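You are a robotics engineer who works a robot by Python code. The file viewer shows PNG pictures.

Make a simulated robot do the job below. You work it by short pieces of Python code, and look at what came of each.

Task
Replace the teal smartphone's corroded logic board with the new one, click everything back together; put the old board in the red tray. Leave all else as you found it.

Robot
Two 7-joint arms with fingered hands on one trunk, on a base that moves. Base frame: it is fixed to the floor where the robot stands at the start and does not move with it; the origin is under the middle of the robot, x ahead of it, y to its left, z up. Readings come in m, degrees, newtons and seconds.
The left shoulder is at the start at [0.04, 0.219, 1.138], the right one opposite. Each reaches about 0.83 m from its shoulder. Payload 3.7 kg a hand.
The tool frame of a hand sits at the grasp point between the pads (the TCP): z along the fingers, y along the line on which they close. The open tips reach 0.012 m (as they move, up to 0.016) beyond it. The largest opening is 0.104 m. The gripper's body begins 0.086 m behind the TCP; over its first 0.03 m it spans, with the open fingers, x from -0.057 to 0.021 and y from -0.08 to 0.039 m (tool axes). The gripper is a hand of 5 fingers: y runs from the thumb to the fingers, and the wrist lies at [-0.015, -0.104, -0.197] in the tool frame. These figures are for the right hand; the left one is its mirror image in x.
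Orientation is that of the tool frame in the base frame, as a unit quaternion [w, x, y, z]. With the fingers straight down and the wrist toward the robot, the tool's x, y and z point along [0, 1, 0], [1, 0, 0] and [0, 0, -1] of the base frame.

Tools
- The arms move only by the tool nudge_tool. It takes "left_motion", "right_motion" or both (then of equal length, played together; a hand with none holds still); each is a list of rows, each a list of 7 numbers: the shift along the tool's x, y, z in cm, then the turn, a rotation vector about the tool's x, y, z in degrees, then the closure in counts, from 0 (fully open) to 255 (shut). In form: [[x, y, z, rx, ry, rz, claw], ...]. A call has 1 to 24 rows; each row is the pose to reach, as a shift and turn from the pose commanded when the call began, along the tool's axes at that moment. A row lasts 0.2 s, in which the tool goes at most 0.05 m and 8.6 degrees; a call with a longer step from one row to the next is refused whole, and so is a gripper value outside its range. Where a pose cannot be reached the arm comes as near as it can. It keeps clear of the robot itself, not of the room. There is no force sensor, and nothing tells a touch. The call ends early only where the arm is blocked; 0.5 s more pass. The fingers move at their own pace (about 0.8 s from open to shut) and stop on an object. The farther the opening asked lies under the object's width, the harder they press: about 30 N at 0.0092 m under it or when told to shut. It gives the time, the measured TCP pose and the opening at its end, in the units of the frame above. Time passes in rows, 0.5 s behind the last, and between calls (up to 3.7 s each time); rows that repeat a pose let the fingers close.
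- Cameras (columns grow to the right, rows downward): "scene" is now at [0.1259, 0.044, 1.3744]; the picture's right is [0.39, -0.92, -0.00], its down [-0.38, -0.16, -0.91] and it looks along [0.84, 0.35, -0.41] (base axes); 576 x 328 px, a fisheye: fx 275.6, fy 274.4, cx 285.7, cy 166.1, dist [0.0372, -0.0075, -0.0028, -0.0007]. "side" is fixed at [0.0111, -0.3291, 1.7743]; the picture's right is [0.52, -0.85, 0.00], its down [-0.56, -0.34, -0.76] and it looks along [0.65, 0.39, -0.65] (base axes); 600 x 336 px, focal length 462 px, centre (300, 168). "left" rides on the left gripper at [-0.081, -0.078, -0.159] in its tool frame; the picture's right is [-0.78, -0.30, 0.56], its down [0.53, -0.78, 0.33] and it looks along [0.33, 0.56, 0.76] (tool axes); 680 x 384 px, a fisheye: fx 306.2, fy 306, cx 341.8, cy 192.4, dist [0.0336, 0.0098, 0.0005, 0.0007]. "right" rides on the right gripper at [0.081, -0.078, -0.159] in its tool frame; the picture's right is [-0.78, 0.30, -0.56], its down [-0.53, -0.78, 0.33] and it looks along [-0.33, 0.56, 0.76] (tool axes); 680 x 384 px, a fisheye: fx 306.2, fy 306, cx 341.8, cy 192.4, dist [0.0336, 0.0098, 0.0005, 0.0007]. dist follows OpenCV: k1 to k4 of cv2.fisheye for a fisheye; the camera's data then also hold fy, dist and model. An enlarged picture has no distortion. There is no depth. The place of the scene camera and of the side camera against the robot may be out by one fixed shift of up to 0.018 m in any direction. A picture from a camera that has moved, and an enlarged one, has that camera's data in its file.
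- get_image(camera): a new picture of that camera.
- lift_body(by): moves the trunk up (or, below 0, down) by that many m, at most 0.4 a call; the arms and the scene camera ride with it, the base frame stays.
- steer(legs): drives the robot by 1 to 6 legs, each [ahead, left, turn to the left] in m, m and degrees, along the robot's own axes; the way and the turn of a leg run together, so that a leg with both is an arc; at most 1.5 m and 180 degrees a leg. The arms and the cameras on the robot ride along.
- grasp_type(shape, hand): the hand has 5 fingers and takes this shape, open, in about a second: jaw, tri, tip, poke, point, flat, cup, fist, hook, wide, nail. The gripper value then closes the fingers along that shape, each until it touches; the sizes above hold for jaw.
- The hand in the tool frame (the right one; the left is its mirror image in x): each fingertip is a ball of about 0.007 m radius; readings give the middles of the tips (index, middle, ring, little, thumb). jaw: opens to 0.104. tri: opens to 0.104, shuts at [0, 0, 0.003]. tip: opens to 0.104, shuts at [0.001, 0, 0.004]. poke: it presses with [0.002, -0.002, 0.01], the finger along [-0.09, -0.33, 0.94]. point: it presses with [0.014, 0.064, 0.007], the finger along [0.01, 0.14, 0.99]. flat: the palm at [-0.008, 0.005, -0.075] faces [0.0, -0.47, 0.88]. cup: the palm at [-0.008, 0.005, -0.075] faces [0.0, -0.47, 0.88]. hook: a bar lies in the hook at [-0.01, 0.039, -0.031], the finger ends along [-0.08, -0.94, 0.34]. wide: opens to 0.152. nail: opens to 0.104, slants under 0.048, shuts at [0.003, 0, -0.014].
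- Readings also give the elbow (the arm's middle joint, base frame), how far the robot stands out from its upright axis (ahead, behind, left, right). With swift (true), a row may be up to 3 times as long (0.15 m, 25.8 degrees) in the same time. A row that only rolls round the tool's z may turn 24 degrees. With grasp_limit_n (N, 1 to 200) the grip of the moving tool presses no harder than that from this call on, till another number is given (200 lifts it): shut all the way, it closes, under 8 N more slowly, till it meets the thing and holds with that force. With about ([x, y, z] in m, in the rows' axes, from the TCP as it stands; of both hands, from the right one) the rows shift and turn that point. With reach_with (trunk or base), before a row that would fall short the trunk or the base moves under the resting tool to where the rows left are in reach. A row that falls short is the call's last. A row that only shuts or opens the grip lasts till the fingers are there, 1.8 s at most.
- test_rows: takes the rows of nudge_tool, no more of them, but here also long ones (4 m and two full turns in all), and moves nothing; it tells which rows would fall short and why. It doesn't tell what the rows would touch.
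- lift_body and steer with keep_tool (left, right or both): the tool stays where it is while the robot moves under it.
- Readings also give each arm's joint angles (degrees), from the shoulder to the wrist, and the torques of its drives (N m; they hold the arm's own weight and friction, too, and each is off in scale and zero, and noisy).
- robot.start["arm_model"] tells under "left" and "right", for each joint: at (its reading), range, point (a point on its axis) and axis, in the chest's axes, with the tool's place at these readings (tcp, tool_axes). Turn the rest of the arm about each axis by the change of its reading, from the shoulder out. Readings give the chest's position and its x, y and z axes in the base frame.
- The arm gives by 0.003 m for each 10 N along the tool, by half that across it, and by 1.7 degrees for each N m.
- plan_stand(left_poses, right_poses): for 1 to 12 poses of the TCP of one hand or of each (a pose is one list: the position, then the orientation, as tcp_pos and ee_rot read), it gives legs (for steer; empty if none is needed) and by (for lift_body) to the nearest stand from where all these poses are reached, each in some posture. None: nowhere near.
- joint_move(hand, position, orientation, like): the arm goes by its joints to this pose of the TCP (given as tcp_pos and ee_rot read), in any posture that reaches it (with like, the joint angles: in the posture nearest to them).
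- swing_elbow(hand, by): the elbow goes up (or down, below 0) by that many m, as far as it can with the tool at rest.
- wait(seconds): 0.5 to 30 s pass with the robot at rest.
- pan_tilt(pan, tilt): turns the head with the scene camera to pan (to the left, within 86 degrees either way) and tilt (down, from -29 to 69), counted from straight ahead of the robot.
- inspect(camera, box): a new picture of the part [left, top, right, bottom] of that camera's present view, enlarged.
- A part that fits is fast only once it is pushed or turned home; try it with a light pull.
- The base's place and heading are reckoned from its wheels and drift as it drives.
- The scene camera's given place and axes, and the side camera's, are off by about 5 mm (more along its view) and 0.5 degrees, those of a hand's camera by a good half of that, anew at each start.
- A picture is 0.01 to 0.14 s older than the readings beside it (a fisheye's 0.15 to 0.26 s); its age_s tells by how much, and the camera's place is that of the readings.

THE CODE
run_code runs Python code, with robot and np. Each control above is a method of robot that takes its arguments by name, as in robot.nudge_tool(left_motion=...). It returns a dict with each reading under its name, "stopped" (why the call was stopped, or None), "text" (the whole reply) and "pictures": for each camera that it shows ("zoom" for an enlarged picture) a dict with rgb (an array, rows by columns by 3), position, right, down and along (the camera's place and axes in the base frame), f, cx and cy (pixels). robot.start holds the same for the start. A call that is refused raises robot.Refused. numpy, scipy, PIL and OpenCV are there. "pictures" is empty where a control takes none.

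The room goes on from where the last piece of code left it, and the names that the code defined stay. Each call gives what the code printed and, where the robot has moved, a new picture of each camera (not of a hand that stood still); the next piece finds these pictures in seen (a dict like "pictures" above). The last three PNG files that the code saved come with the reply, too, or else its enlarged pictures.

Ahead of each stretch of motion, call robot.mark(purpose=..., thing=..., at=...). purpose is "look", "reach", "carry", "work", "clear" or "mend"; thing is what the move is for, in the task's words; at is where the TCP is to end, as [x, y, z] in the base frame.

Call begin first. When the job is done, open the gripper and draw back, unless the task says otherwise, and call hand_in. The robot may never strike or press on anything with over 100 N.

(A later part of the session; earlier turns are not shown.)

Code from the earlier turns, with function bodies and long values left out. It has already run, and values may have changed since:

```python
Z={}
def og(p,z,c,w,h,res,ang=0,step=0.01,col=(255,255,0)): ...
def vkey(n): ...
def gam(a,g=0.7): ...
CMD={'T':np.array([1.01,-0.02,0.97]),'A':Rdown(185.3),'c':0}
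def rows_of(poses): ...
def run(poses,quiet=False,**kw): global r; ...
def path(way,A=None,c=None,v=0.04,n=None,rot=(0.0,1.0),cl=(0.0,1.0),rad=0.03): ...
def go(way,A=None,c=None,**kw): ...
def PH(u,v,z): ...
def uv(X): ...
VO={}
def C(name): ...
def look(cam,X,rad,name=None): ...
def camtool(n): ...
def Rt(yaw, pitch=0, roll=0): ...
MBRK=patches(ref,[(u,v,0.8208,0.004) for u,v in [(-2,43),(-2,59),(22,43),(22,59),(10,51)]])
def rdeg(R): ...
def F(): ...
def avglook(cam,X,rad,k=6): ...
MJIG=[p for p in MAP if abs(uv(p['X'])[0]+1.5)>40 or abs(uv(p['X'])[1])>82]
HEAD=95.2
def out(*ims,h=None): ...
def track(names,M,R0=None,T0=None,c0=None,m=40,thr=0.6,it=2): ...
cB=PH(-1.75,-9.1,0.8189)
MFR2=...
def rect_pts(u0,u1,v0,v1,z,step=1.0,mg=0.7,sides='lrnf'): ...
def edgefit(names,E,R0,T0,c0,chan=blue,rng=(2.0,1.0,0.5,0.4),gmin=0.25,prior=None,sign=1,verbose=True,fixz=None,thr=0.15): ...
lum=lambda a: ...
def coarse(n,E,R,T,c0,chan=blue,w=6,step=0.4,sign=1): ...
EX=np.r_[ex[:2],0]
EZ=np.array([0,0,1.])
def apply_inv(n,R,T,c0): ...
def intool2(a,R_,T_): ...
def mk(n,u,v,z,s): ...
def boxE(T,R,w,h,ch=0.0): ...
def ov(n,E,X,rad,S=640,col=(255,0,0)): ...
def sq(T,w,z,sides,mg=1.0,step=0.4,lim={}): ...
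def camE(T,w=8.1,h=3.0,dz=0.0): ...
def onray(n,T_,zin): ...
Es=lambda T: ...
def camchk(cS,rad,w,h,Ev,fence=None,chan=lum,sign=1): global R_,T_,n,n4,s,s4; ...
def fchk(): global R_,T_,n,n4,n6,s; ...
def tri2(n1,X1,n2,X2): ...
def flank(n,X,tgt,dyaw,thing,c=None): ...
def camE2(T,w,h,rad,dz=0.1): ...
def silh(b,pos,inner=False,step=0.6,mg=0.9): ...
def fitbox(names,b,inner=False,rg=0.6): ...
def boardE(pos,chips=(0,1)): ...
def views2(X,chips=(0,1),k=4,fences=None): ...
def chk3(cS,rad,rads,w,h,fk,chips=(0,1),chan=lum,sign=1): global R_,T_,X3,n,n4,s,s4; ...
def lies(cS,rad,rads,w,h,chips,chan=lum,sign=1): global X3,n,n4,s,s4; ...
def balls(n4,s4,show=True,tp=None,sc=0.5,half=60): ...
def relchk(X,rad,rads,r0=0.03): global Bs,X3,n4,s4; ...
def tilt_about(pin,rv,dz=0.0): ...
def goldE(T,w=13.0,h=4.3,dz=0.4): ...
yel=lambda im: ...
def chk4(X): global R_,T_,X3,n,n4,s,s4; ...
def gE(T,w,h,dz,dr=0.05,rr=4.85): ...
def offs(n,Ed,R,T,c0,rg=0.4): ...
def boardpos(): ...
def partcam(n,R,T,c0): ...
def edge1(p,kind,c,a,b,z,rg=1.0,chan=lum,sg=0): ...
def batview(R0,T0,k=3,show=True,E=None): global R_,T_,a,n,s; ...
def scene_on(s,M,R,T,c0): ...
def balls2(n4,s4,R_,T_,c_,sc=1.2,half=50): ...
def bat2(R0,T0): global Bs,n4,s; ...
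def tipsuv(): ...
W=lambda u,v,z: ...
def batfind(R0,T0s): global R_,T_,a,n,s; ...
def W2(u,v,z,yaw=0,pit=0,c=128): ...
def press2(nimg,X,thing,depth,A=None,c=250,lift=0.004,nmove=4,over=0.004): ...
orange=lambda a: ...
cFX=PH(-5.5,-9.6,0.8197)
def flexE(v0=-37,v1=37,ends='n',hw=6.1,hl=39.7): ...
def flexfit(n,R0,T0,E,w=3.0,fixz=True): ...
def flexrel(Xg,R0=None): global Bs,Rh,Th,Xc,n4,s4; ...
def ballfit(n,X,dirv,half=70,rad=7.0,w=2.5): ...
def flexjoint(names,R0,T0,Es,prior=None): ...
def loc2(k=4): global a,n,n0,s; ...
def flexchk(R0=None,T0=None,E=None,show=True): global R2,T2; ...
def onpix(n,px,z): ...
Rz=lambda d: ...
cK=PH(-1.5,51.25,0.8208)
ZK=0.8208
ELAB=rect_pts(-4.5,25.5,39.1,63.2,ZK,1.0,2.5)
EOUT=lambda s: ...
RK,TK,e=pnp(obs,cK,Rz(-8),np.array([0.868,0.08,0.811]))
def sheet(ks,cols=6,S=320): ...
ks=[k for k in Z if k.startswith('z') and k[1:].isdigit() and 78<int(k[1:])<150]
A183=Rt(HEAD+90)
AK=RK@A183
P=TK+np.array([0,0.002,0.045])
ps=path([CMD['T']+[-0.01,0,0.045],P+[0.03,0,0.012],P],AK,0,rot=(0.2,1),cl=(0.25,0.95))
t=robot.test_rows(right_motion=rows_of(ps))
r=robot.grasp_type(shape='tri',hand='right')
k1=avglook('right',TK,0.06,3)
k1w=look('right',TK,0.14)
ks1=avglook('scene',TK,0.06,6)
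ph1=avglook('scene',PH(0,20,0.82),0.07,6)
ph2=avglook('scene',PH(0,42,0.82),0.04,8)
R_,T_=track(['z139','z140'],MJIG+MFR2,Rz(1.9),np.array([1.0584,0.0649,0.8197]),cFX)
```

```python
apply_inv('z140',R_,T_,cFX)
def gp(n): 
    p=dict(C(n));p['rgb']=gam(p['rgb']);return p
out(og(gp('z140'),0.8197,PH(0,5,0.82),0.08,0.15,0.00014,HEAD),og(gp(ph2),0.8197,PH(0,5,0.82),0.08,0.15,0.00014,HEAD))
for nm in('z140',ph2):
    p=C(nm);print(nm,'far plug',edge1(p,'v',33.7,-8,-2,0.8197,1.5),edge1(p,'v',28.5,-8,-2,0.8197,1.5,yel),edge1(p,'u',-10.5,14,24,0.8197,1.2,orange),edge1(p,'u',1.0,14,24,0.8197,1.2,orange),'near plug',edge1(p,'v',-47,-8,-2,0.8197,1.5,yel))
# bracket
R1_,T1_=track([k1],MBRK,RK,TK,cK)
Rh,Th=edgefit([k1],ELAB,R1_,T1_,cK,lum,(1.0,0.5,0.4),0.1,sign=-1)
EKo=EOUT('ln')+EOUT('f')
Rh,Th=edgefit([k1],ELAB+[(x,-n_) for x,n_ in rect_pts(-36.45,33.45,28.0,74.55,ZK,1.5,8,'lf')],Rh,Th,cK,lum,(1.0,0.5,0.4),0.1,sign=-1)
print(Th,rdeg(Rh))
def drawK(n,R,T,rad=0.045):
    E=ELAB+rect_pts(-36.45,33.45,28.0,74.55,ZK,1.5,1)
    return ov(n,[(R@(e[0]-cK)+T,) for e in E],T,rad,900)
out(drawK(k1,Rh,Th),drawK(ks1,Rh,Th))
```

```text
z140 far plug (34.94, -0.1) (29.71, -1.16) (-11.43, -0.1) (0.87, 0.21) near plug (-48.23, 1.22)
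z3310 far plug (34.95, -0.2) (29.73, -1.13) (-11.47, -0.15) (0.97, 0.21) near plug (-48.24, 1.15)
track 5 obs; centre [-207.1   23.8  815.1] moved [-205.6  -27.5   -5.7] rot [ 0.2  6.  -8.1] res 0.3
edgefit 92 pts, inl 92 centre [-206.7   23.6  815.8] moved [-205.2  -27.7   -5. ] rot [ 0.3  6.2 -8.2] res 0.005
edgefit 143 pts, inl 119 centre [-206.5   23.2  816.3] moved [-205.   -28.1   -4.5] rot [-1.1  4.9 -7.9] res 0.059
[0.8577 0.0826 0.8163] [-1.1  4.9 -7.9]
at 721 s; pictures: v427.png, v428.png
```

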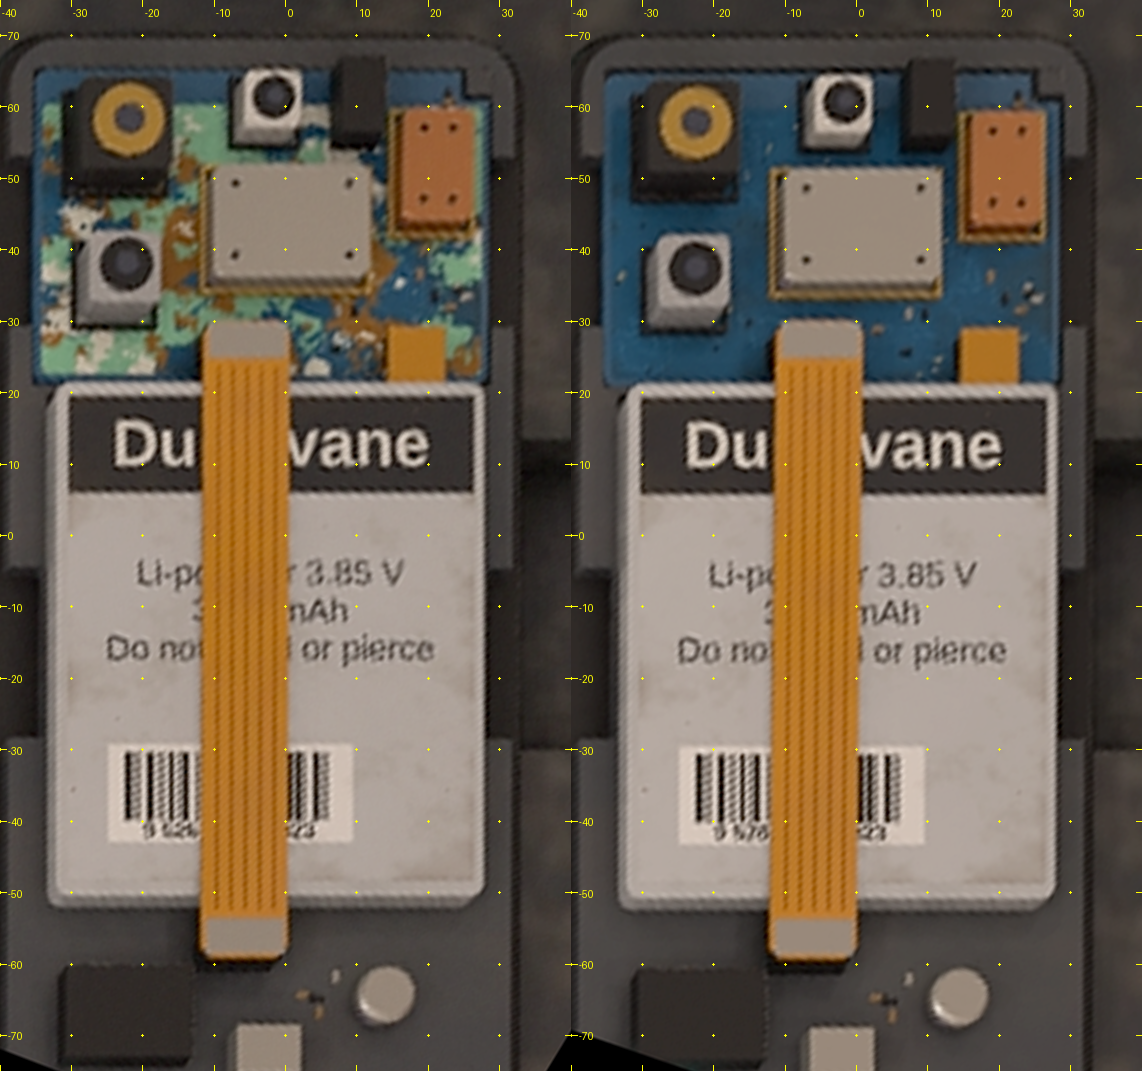

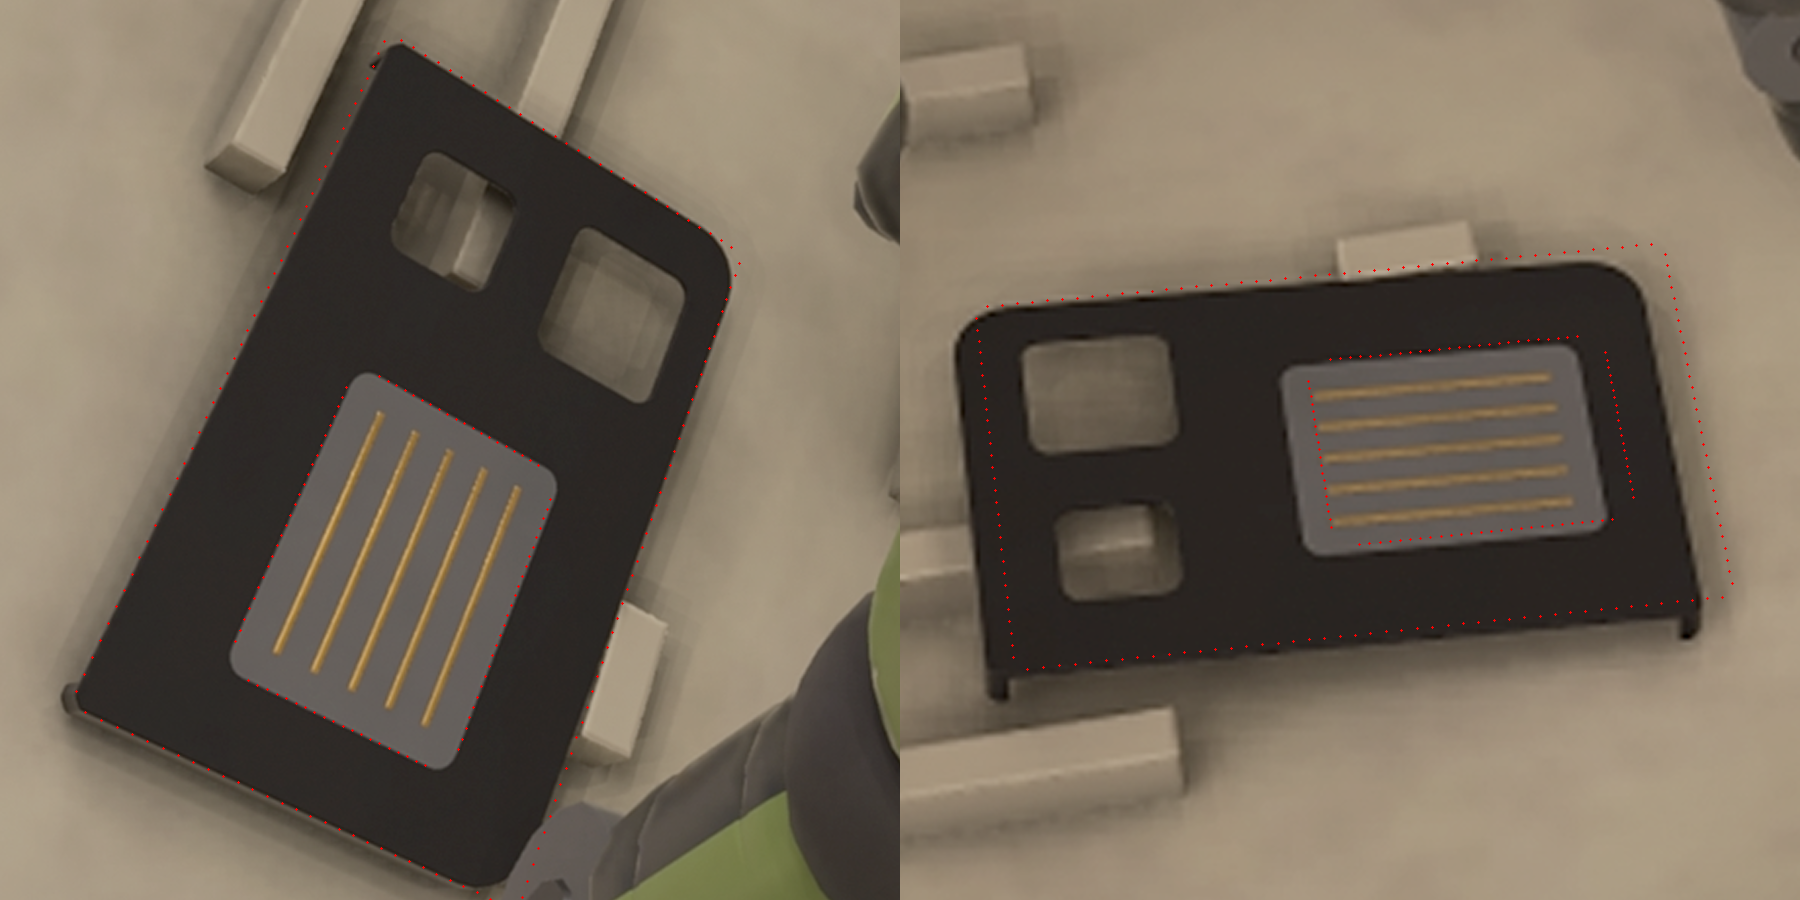

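```python
Rh,Th=edgefit([k1],ELAB,R1_,T1_,cK,lum,(1.0,0.5,0.4),0.1,sign=-1)
q=partcam(k1,Rh,Th,cK);q2=dict(q);q2['rgb']=gam(q['rgb'])
print('outer l',edge1(q,'u',-36.3,32,40,ZK),edge1(q,'u',-36.3,55,64,ZK),'r',edge1(q,'u',33.3,32,40,ZK,1.2),edge1(q,'u',33.3,55,64,ZK,1.2),'near',edge1(q,'v',28.2,-30,-22,ZK,1.5),edge1(q,'v',28.2,15,28,ZK,1.5),'far',edge1(q,'v',74.3,-25,-15,ZK,1.5),edge1(q,'v',74.3,0,8,ZK,1.5))
print('gold hole',edge1(q,'u',-29.6,58,66,ZK,1.5),edge1(q,'u',-15,58,66,ZK,1.5),edge1(q,'v',55,-26,-18,ZK,1.5),edge1(q,'v',69.5,-26,-18,ZK,1.5))
print('grey hole',edge1(q,'u',-28.2,39,45,ZK,1.5),edge1(q,'u',-17,39,45,ZK,1.5),edge1(q,'v',36.6,-25,-20,ZK,1.5),edge1(q,'v',48,-25,-20,ZK,1.5))
Rs,Ts=edgefit([ks1],ELAB,Rh,coarse(ks1,ELAB,Rh,Th,cK,lum,5,0.4,-1),cK,lum,(1.0,0.5,0.4),0.1,sign=-1,prior=0.1)
cl=PH(10.5,51.15,ZK)
X=tri2(k1,Th+Rh@(cl-cK),ks1,Ts+Rs@(cl-cK));print('label centre stereo',X,'mono',Th+Rh@(cl-cK))
qs=partcam(ks1,Rs,Ts,cK);qs['rgb']=gam(qs['rgb'])
out(og(q2,ZK,PH(0,50,0.82),0.1,0.08,0.00011,HEAD,0.005),og(qs,ZK,PH(0,50,0.82),0.1,0.08,0.00011,HEAD,0.005))
```

```text
edgefit 92 pts, inl 92 centre [-206.7   23.6  815.8] moved [-205.2  -27.7   -5. ] rot [ 0.3  6.2 -8.2] res 0.005
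outer l (-36.01, -0.42) (-36.03, -0.45) r (33.4, 0.39) (33.4, 0.39) near (28.23, -0.23) (28.12, -0.41) far (73.89, 0.35) (74.0, 0.42)
gold hole (-29.3, 0.35) (-14.98, -0.31) (54.75, 0.19) (69.11, -0.3)
grey hole (-27.8, 0.22) (-16.46, -0.23) (36.27, 0.19) (47.71, -0.25)
edgefit 92 pts, inl 92 centre [-209.6   22.   817.9] moved [-208.1  -29.3   -2.9] rot [ 0.5  6.1 -8. ] res 0.037
gap 1.33 angle 26.5
label centre stereo [0.8678 0.0837 0.8101] mono [0.8693 0.0819 0.8145]
at 721 s; pictures: v429.png
```

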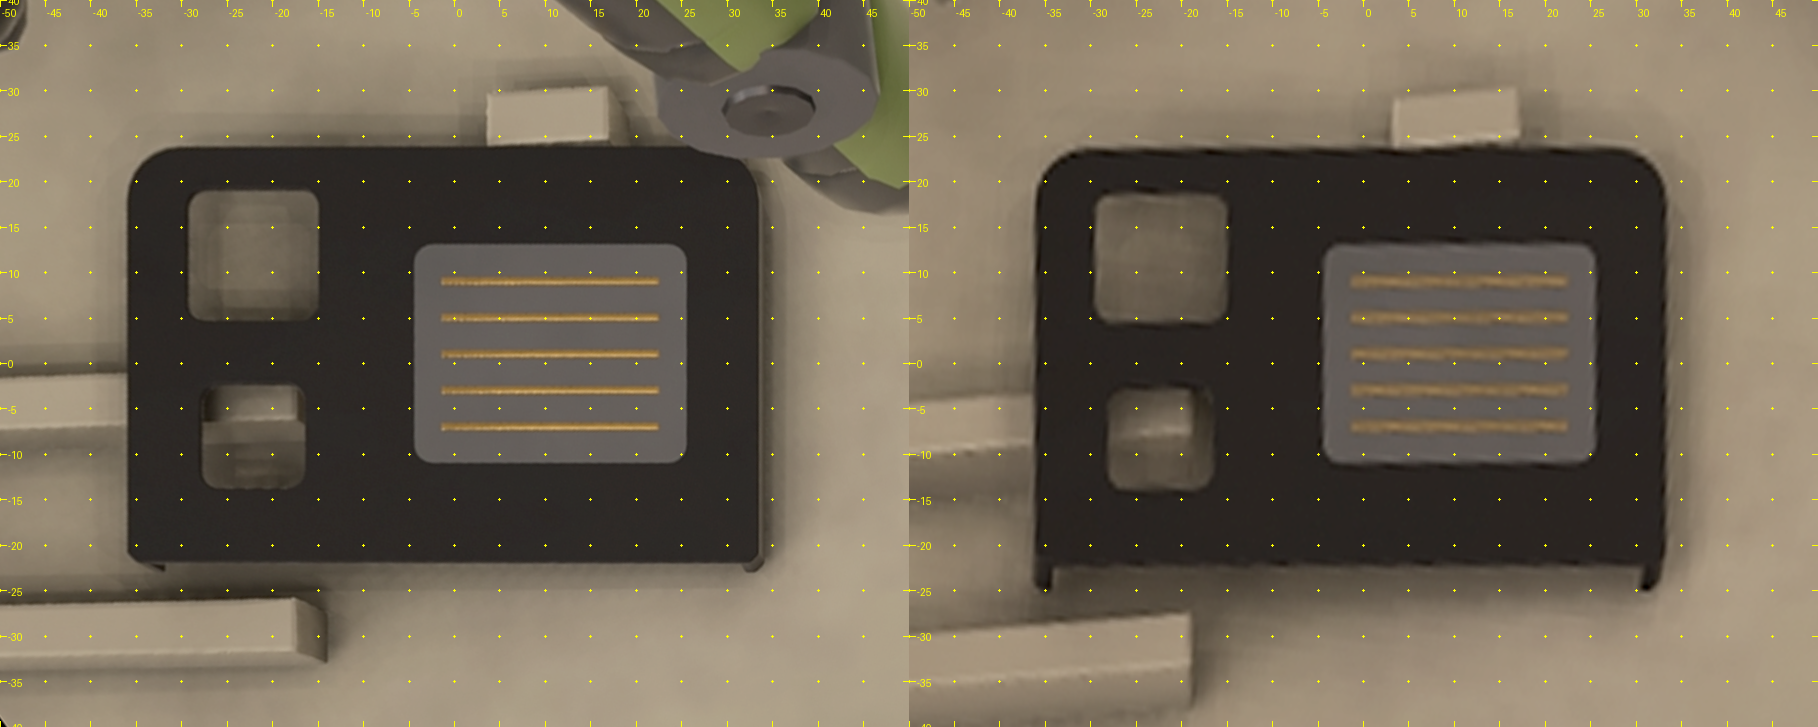

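```python
BU0,BU1,BV0,BV1=-36.05,33.4,28.3,73.95
cK=PH(-1.35,51.15,ZK)
Rh,Th=edgefit([k1],ELAB,Rh,Th,cK,lum,(0.6,0.4),0.1,sign=-1)
EK=ELAB+[(x,-n_) for x,n_ in rect_pts(BU0,BU1,BV0,BV1,ZK,1.5,8,'lf')]
Rh,Th=edgefit([k1],EK,Rh,Th,cK,lum,(0.6,0.4),0.1,sign=-1)
t,A=camtool(k1);print('cmd-t',(CMD['T']-t)*1000,'cam A vs cmd',rdeg(A@CMD['A'].T));intool2(k1,Rh,Th)
Ag=Rh@Rt(HEAD+90,1.2)       # wanted tool axes (located frame)
tg=Th-Ag@np.array([-3.2,0,7.5+8])/1000
D=Ag@A.T;P=CMD['T']+(tg-t);A2=D@CMD['A'];print(P,rdeg(D))
robot.mark(purpose='reach',thing='bracket',at=[float(x) for x in P])
go([P],A2,60,n=6,rot=(0,0.8),cl=(0,0.7),grasp_limit_n=8)
print(r['right_fingertips'],r['right_gripper_width']);F()
def lookK(R,T,kk=3):
    k=avglook('right',T,0.058,kk);s_=avglook('scene',T,0.06,5)
    R,T=track([k],MBRK,R,T,cK);R,T=edgefit([k],ELAB,R,T,cK,lum,(0.8,0.5,0.4),0.1,sign=-1)
    intool2(k,R,T);t,A=camtool(k);tp=np.array(r['right_fingertips'])
    print('tips in part frame (index, middle, thumb)',*[np.round(uv(cK+R.T@(t+A@tp[i]-T))-[0,0,ZK*1000],1) for i in(0,1,4)])
    return k,s_,R,T
k2,ks2,Rh,Th=lookK(Rh,Th)
out(drawK(k2,Rh,Th,0.055),gam(Z[ks2]['rgb']))
```

```text
edgefit 92 pts, inl 92 centre [-206.6   23.5  815.7] moved [-205.3  -27.7   -5.1] rot [ 0.3  6.2 -8.2] res 0.005
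edgefit 146 pts, inl 143 centre [-206.6   23.5  815.8] moved [-205.3  -27.7   -5. ] rot [ 0.2  6.1 -8.1] res 0.01
cmd-t [ 1.7202 -1.9413  0.462 ] cam A vs cmd [-0.3  0.   0.1]
centre in tool [ 6.02 -8.28 40.89] u axis [-0.01  -1.     0.018] v axis [-1.     0.011  0.018]
[0.8604 0.0777 0.8317] [-1.  -0.   0.7]
t 722.6 stop None tcp [0.8581 0.0776 0.8314] err mm [-2.3 -0.1 -0.3] deg [-0.12  0.4   0.06] w 0.0763 
  tips [0.0087, 0.0447, 0.0039] [-0.0085, 0.0457, 0.0042] [-0.0007, -0.0447, 0.0032] 
  q [69.8, 46.7, -82.9, 90.7, 106.0, -49.7, -47.2] tau [12.33, 3.09, 7.3, 2.18, 0.32, 0.49, 0.01] chest [0.789, -0.4222, 1.1381]
[[0.0087, 0.0447, 0.0039], [-0.0085, 0.0457, 0.0042], [-0.025, -0.0074, -0.0555], [-0.036, -0.008, -0.0626], [-0.0007, -0.0447, 0.0032]] 0.0763
  F [-1.3  1.8  0.6]
track 5 obs; centre [-206.9   22.4  813.6] moved [-205.6  -28.8   -7.2] rot [ 0.3  6.5 -7.8] res 0.3
edgefit 92 pts, inl 92 centre [-206.6   22.1  814.4] moved [-205.3  -29.1   -6.4] rot [ 0.3  6.1 -8.1] res 0.005
centre in tool [-3.34 -0.   15.95] u axis [-0.002 -1.     0.018] v axis [-1.     0.002 -0.001]
tips in part frame (index, middle, thumb) [-46.3  39.2  11.3] [-47.2  56.4  10.9] [43.1 48.4 13.5]
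at 723 s; pictures: scene, right, side, v430.png
```

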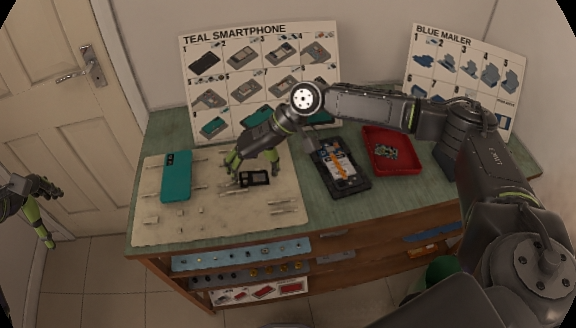

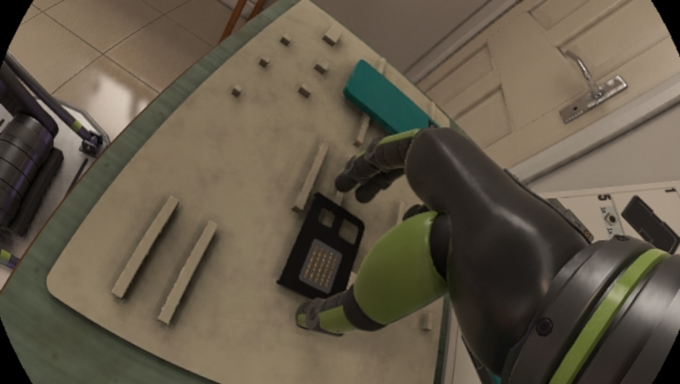

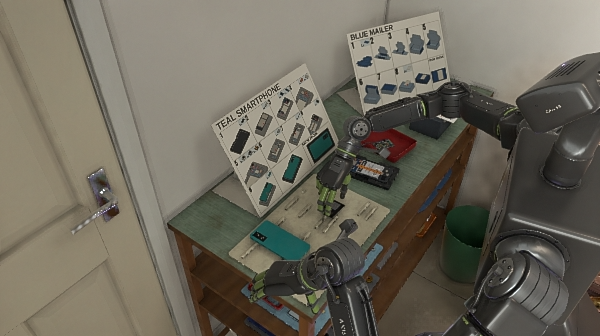

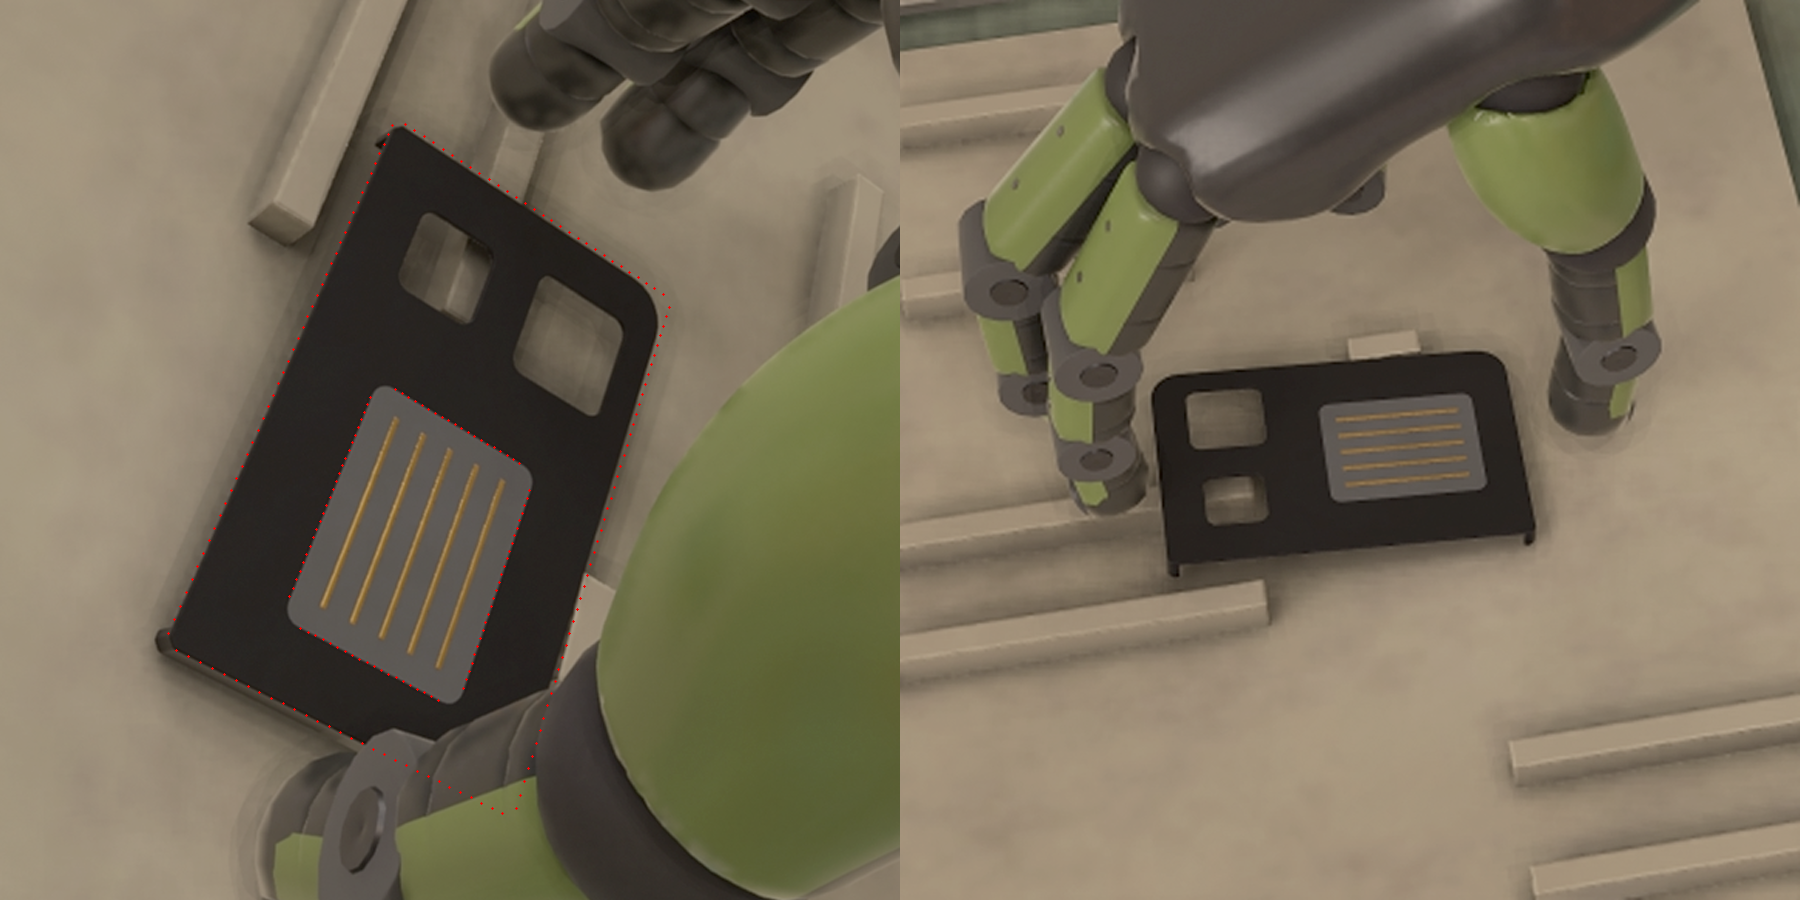

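```python
def scene_onK(s_,R,T):
    Rs,Ts=edgefit([s_],ELAB,R,coarse(s_,ELAB,R,T,cK,lum,5,0.4,-1),cK,lum,(1.0,0.5,0.4),0.1,sign=-1,prior=0.02)
    cl=PH(10.5,51.15,ZK);p=C(s_)['position'];Xs=Ts+Rs@(cl-cK);Xh=T+R@(cl-cK);d=(Xs-p)/np.linalg.norm(Xs-p);Xs=p+d*((Xh-p)@d)
    apply_inv(s_,np.eye(3),cK+(Xs-Xh),cK);print('scene shift',np.round((Xs-Xh)*1000,2))
scene_onK(ks2,Rh,Th)
res=balls2(k2,ks2,Rh,Th,cK)
```

```text
edgefit 92 pts, inl 92 centre [-209.6   21.6  818.3] moved [-208.3  -29.6   -2.5] rot [ 0.3  6.1 -8.1] res 0.041
scene shift [-2.74  1.62  1.  ]
gap 0.01 angle 38.1
37 29 ball in tool [ 8.69 44.09  1.86] reading [ 8.7 44.7  3.9] in part [-44.4 -12.   13.3]
gap 0.18 angle 22.4
30 32 ball in tool [  0.28 -46.43   1.82] reading [ -0.7 -44.7   3.2] in part [46.1 -3.7 14.9]
at 723 s; pictures: v431.png
```

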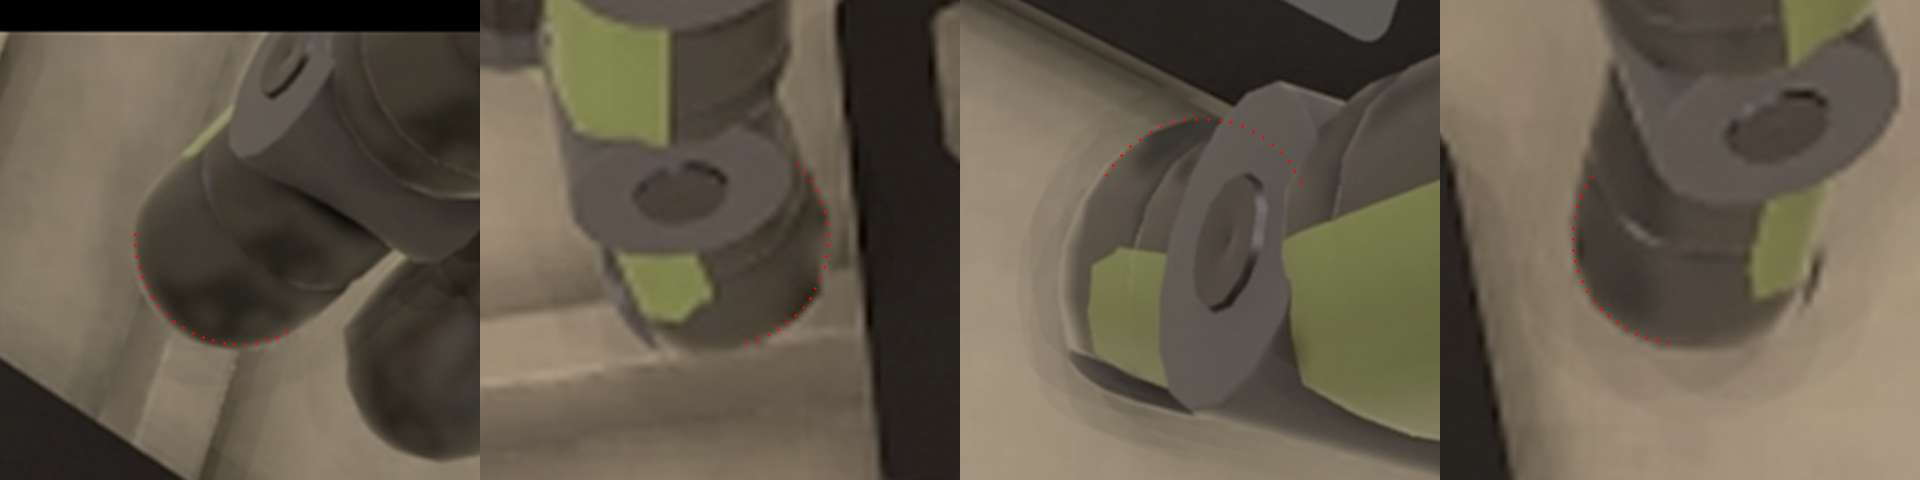

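```python
Pt,A2=tilt_about([0,-44.7,3.2],[0.6,0,0]);print('sign check: index moves',(Pt+A2@np.array([0,0.0447,0.004])-CMD['T']-CMD['A']@np.array([0,0.0447,0.004]))*1000)
N_=Rh@EZ;Uk=Rh@EX
P=Pt-N_*0.0106-Uk*0.0014
P0=CMD['T'].copy();d=P-P0;print(d*1000)
robot.mark(purpose='reach',thing='bracket',at=[float(x) for x in P])
run([(P0+d*[0.5,0.5,0.25],A2,60),(P0+d*[0.9,0.9,0.62],A2,60),(P0+d*[1,1,0.9],A2,60),(P,A2,60)]);F()
k3,ks3,Rh,Th=lookK(Rh,Th);scene_onK(ks3,Rh,Th)
res=balls2(k3,ks3,Rh,Th,cK)
out(drawK(k3,Rh,Th,0.055),gam(Z[ks3]['rgb']))
```

```text
sign check: index moves [-0.0662  0.0059 -0.9339]
[ -2.5883   0.1948 -10.8536]
t 723.7 stop None tcp [0.8554 0.0775 0.8204] err mm [-2.4 -0.4 -0.5] deg [-0.27  0.19 -0.1 ] w 0.078 
  tips [0.009, 0.0469, 0.0042] [-0.0096, 0.0466, 0.0037] [0.0001, -0.0485, 0.0024] 
  q [69.3, 45.8, -83.5, 90.0, 104.8, -49.2, -46.8] tau [11.58, 3.06, 7.22, 2.39, 0.29, 0.61, -0.06] chest [0.789, -0.4221, 1.1381]
  F [-2.2  2.3 -0.6]
track 5 obs; centre [-206.7   22.8  813.6] moved [-205.4  -28.4   -7.2] rot [ 0.3  6.6 -7.7] res 0.35
edgefit 92 pts, inl 92 centre [-206.3   22.3  814.7] moved [-205.   -28.9   -6.1] rot [ 0.4  6.2 -8.1] res 0.005
centre in tool [-3.65 -1.75  6.59] u axis [-0.003 -1.     0.031] v axis [-1.     0.003 -0.001]
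tips in part frame (index, middle, thumb) [-50.1  38.7   0.9] [-49.7  57.3   1.4] [45.2 47.3  5.6]
edgefit 92 pts, inl 92 centre [-206.9   19.7  817.4] moved [-205.6  -31.5   -3.4] rot [ 0.4  6.2 -8.1] res 0.039
scene shift [-0.18 -0.3  -0.25]
gap 0.5 angle 37.7
23 28 ball in tool [10.25 45.92  0.46] reading [ 9.  46.9  4.2] in part [-47.9 -13.8   4.6]
gap 0.76 angle 21.0
22 26 ball in tool [  0.53 -48.68   0.71] reading [  0.1 -48.5   2.4] in part [46.7 -4.4  7.3]
at 724 s; pictures: scene, right, side, v432.png, v433.png
```

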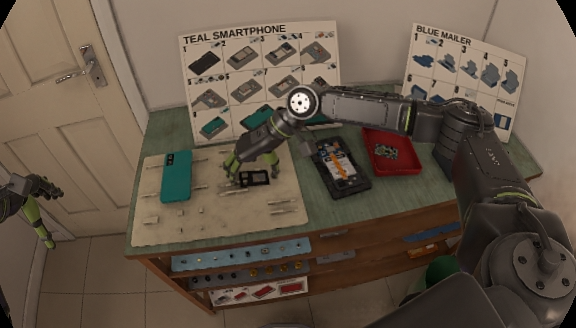

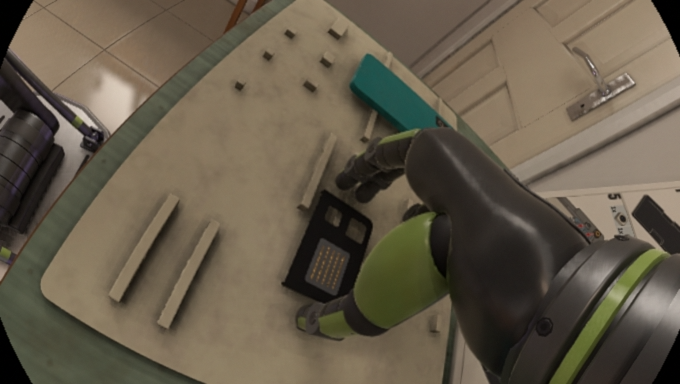

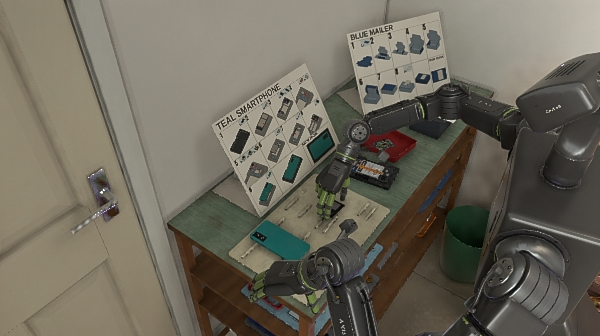

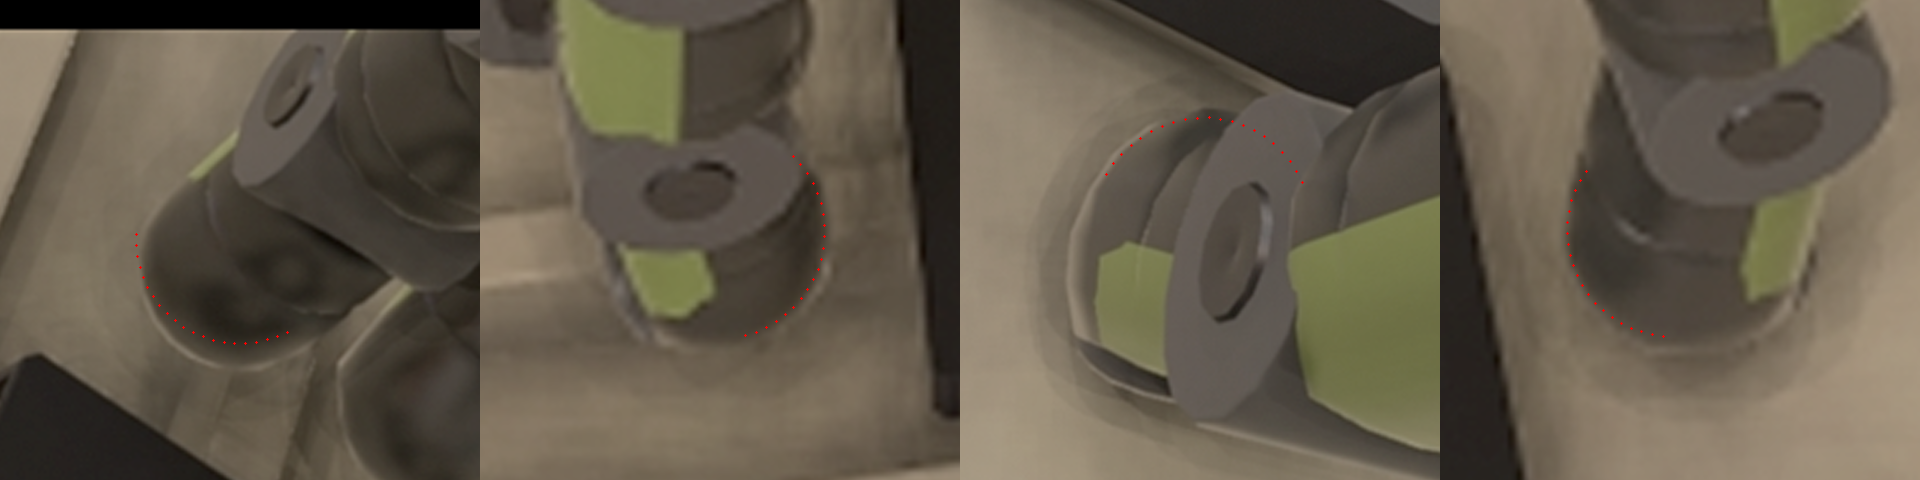

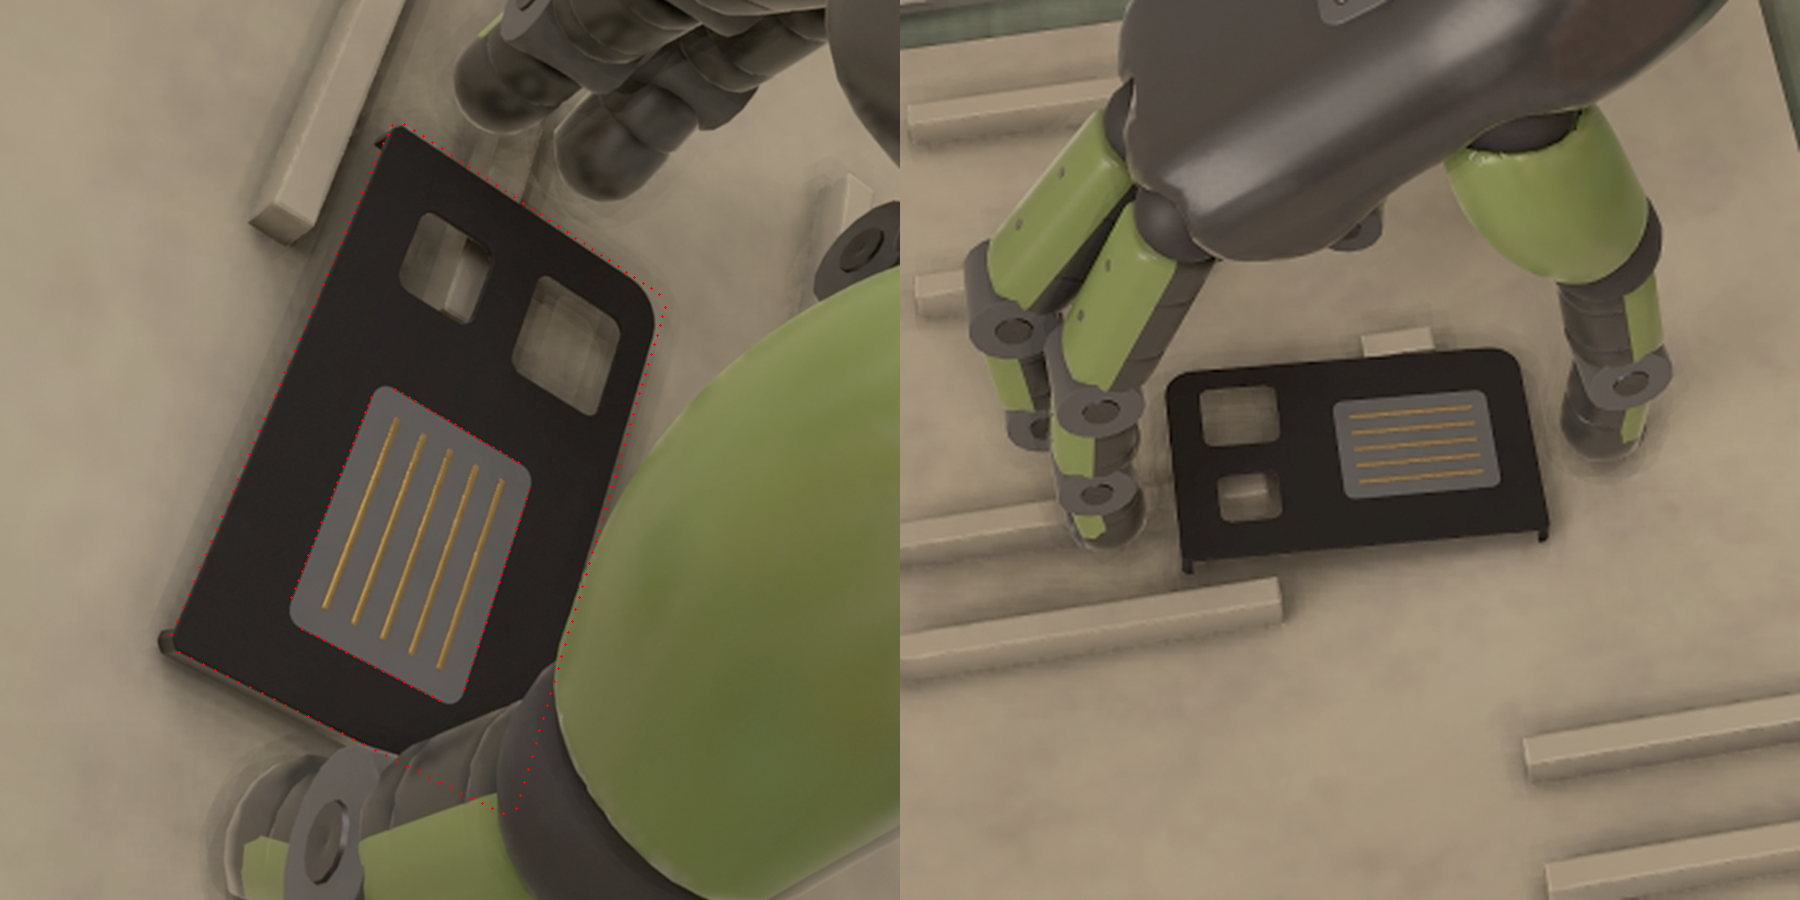

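```python
print(camtool(k2)[0],camtool(k3)[0],r['right_tcp_pos'],CMD['T'])
g=robot.get_image(camera='right');print({k:v for k,v in g.items() if k not in('pictures',) and ('right' in k or k in('time_s','text'))})
t,A=camtool(k3);tp=np.array(r['right_fingertips'])
th=t+A@tp[4];ix=t+A@(tp[0]+tp[1])/2
a1_=avglook('scene',th,0.02,6);a2_=avglook('scene',ix,0.02,6);a3_=avglook('side',Th,0.05,6);a4_=avglook('right',ix,0.025,3);a5_=avglook('right',th,0.025,3)
out(ov(a1_,[],th,0.022,600),ov(a2_,[],ix,0.022,600),gam(Z[a3_]['rgb']));out(gam(Z[a4_]['rgb']),gam(Z[a5_]['rgb']))
```

```text
[0.8589 0.0781 0.8303] [0.8564 0.0782 0.8214] [0.8554, 0.0775, 0.8204] [0.8578 0.0779 0.8209]
{'text': 'taken'}
scaled by 0.8454
at 724 s; pictures: v434.png, v435.png
```

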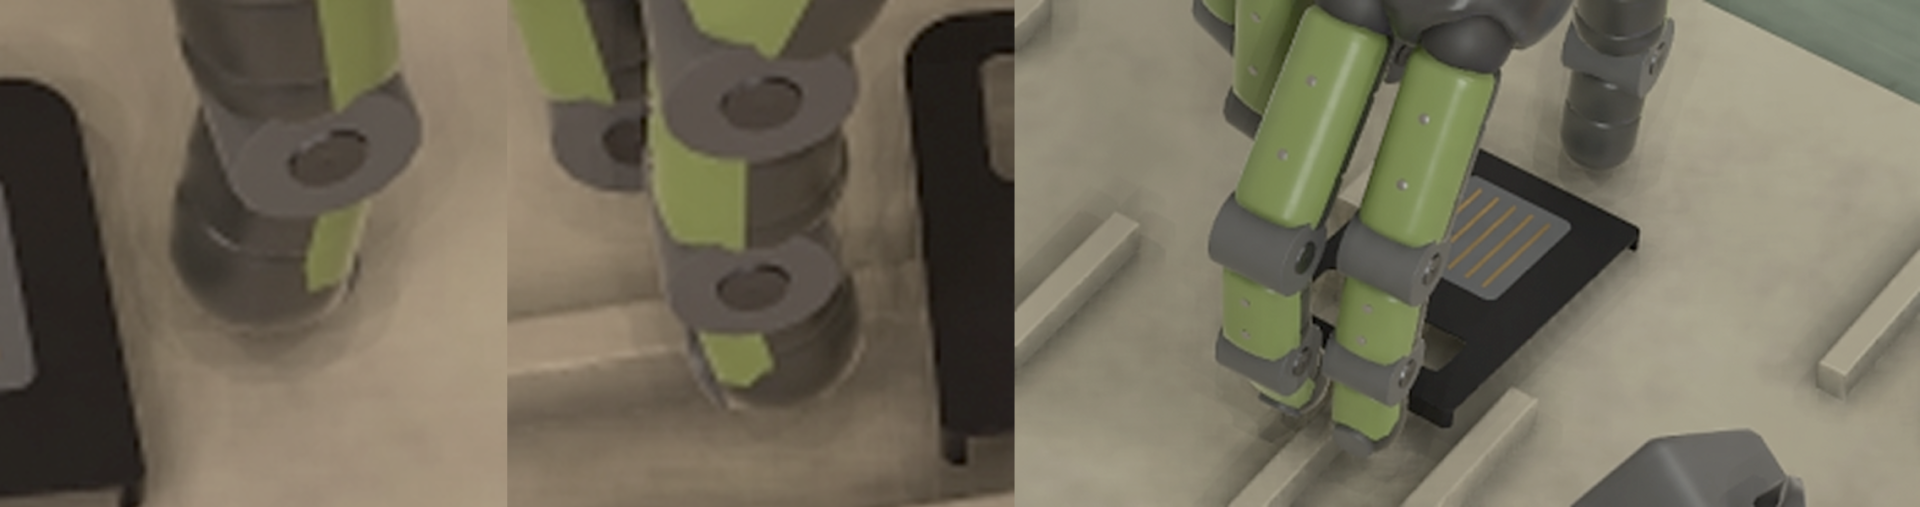

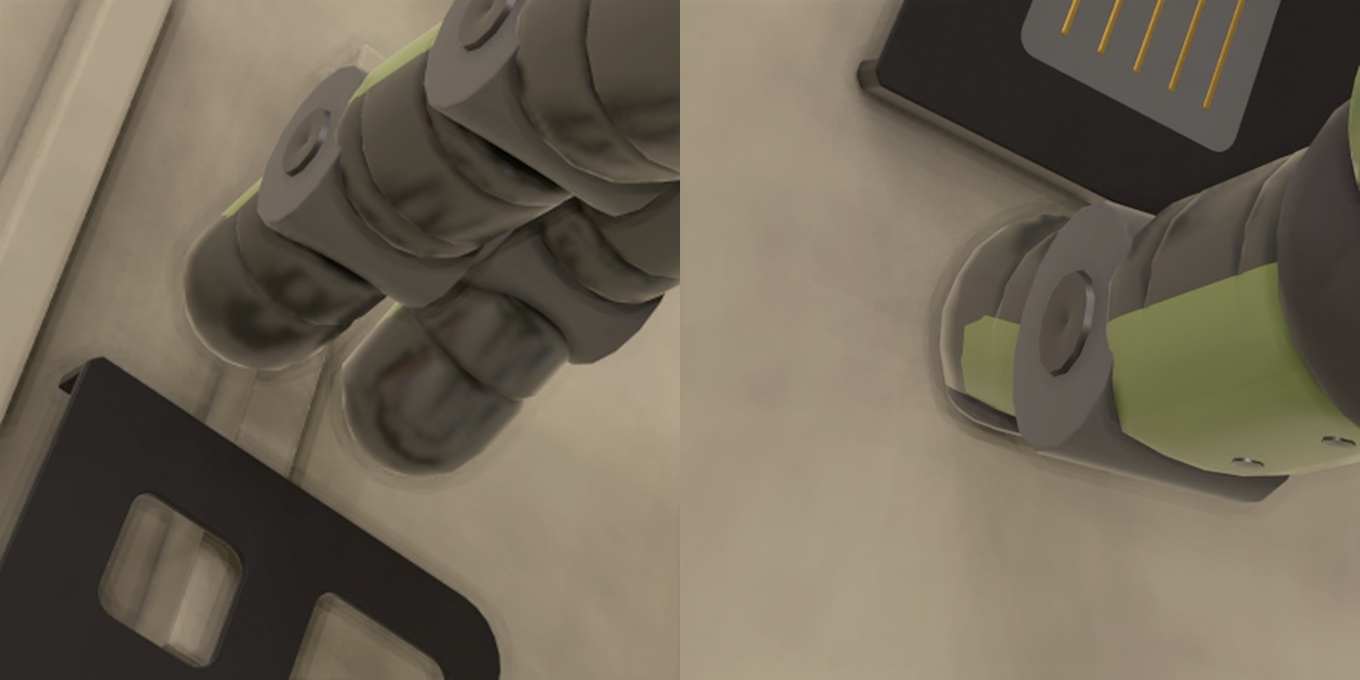

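```python
sd3=avglook('side',Th+Uk*0.025,0.035,8)
Ev=[e for e in ELAB if uv(e[0])[0]>12 and uv(e[0])[1]<55]
Ev+= [e for e in ELAB if uv(e[0])[0]>25 and uv(e[0])[1]>=55]
T0_=coarse(sd3,Ev,Rh,Th,cK,lum,12,0.5,-1)
Rs,Ts=edgefit([sd3],Ev,Rh,T0_,cK,lum,(1.0,0.5,0.4),0.1,sign=-1,prior=0.01,fixz=Th[2])
cl=PH(20,45,ZK);Xs=Ts+Rs@(cl-cK);Xh=Th+Rh@(cl-cK);apply_inv(sd3,np.eye(3),cK+(Xs-Xh),cK);print((Xs-Xh)*1000,rdeg(Rs@Rh.T))
out(drawK(sd3,Rh,Th,0.06),ov(sd3,[],th,0.02,900))
```

```text
edgefit 31 pts, inl 31 centre [-211.1   23.9  814.7] moved [-209.8  -27.3   -6.1] rot [ 0.3  6.2 -7.9] res 0.015
[-4.7957  1.4167 -0.    ] [-0.   0.   0.1]
at 724 s; pictures: v436.png
```

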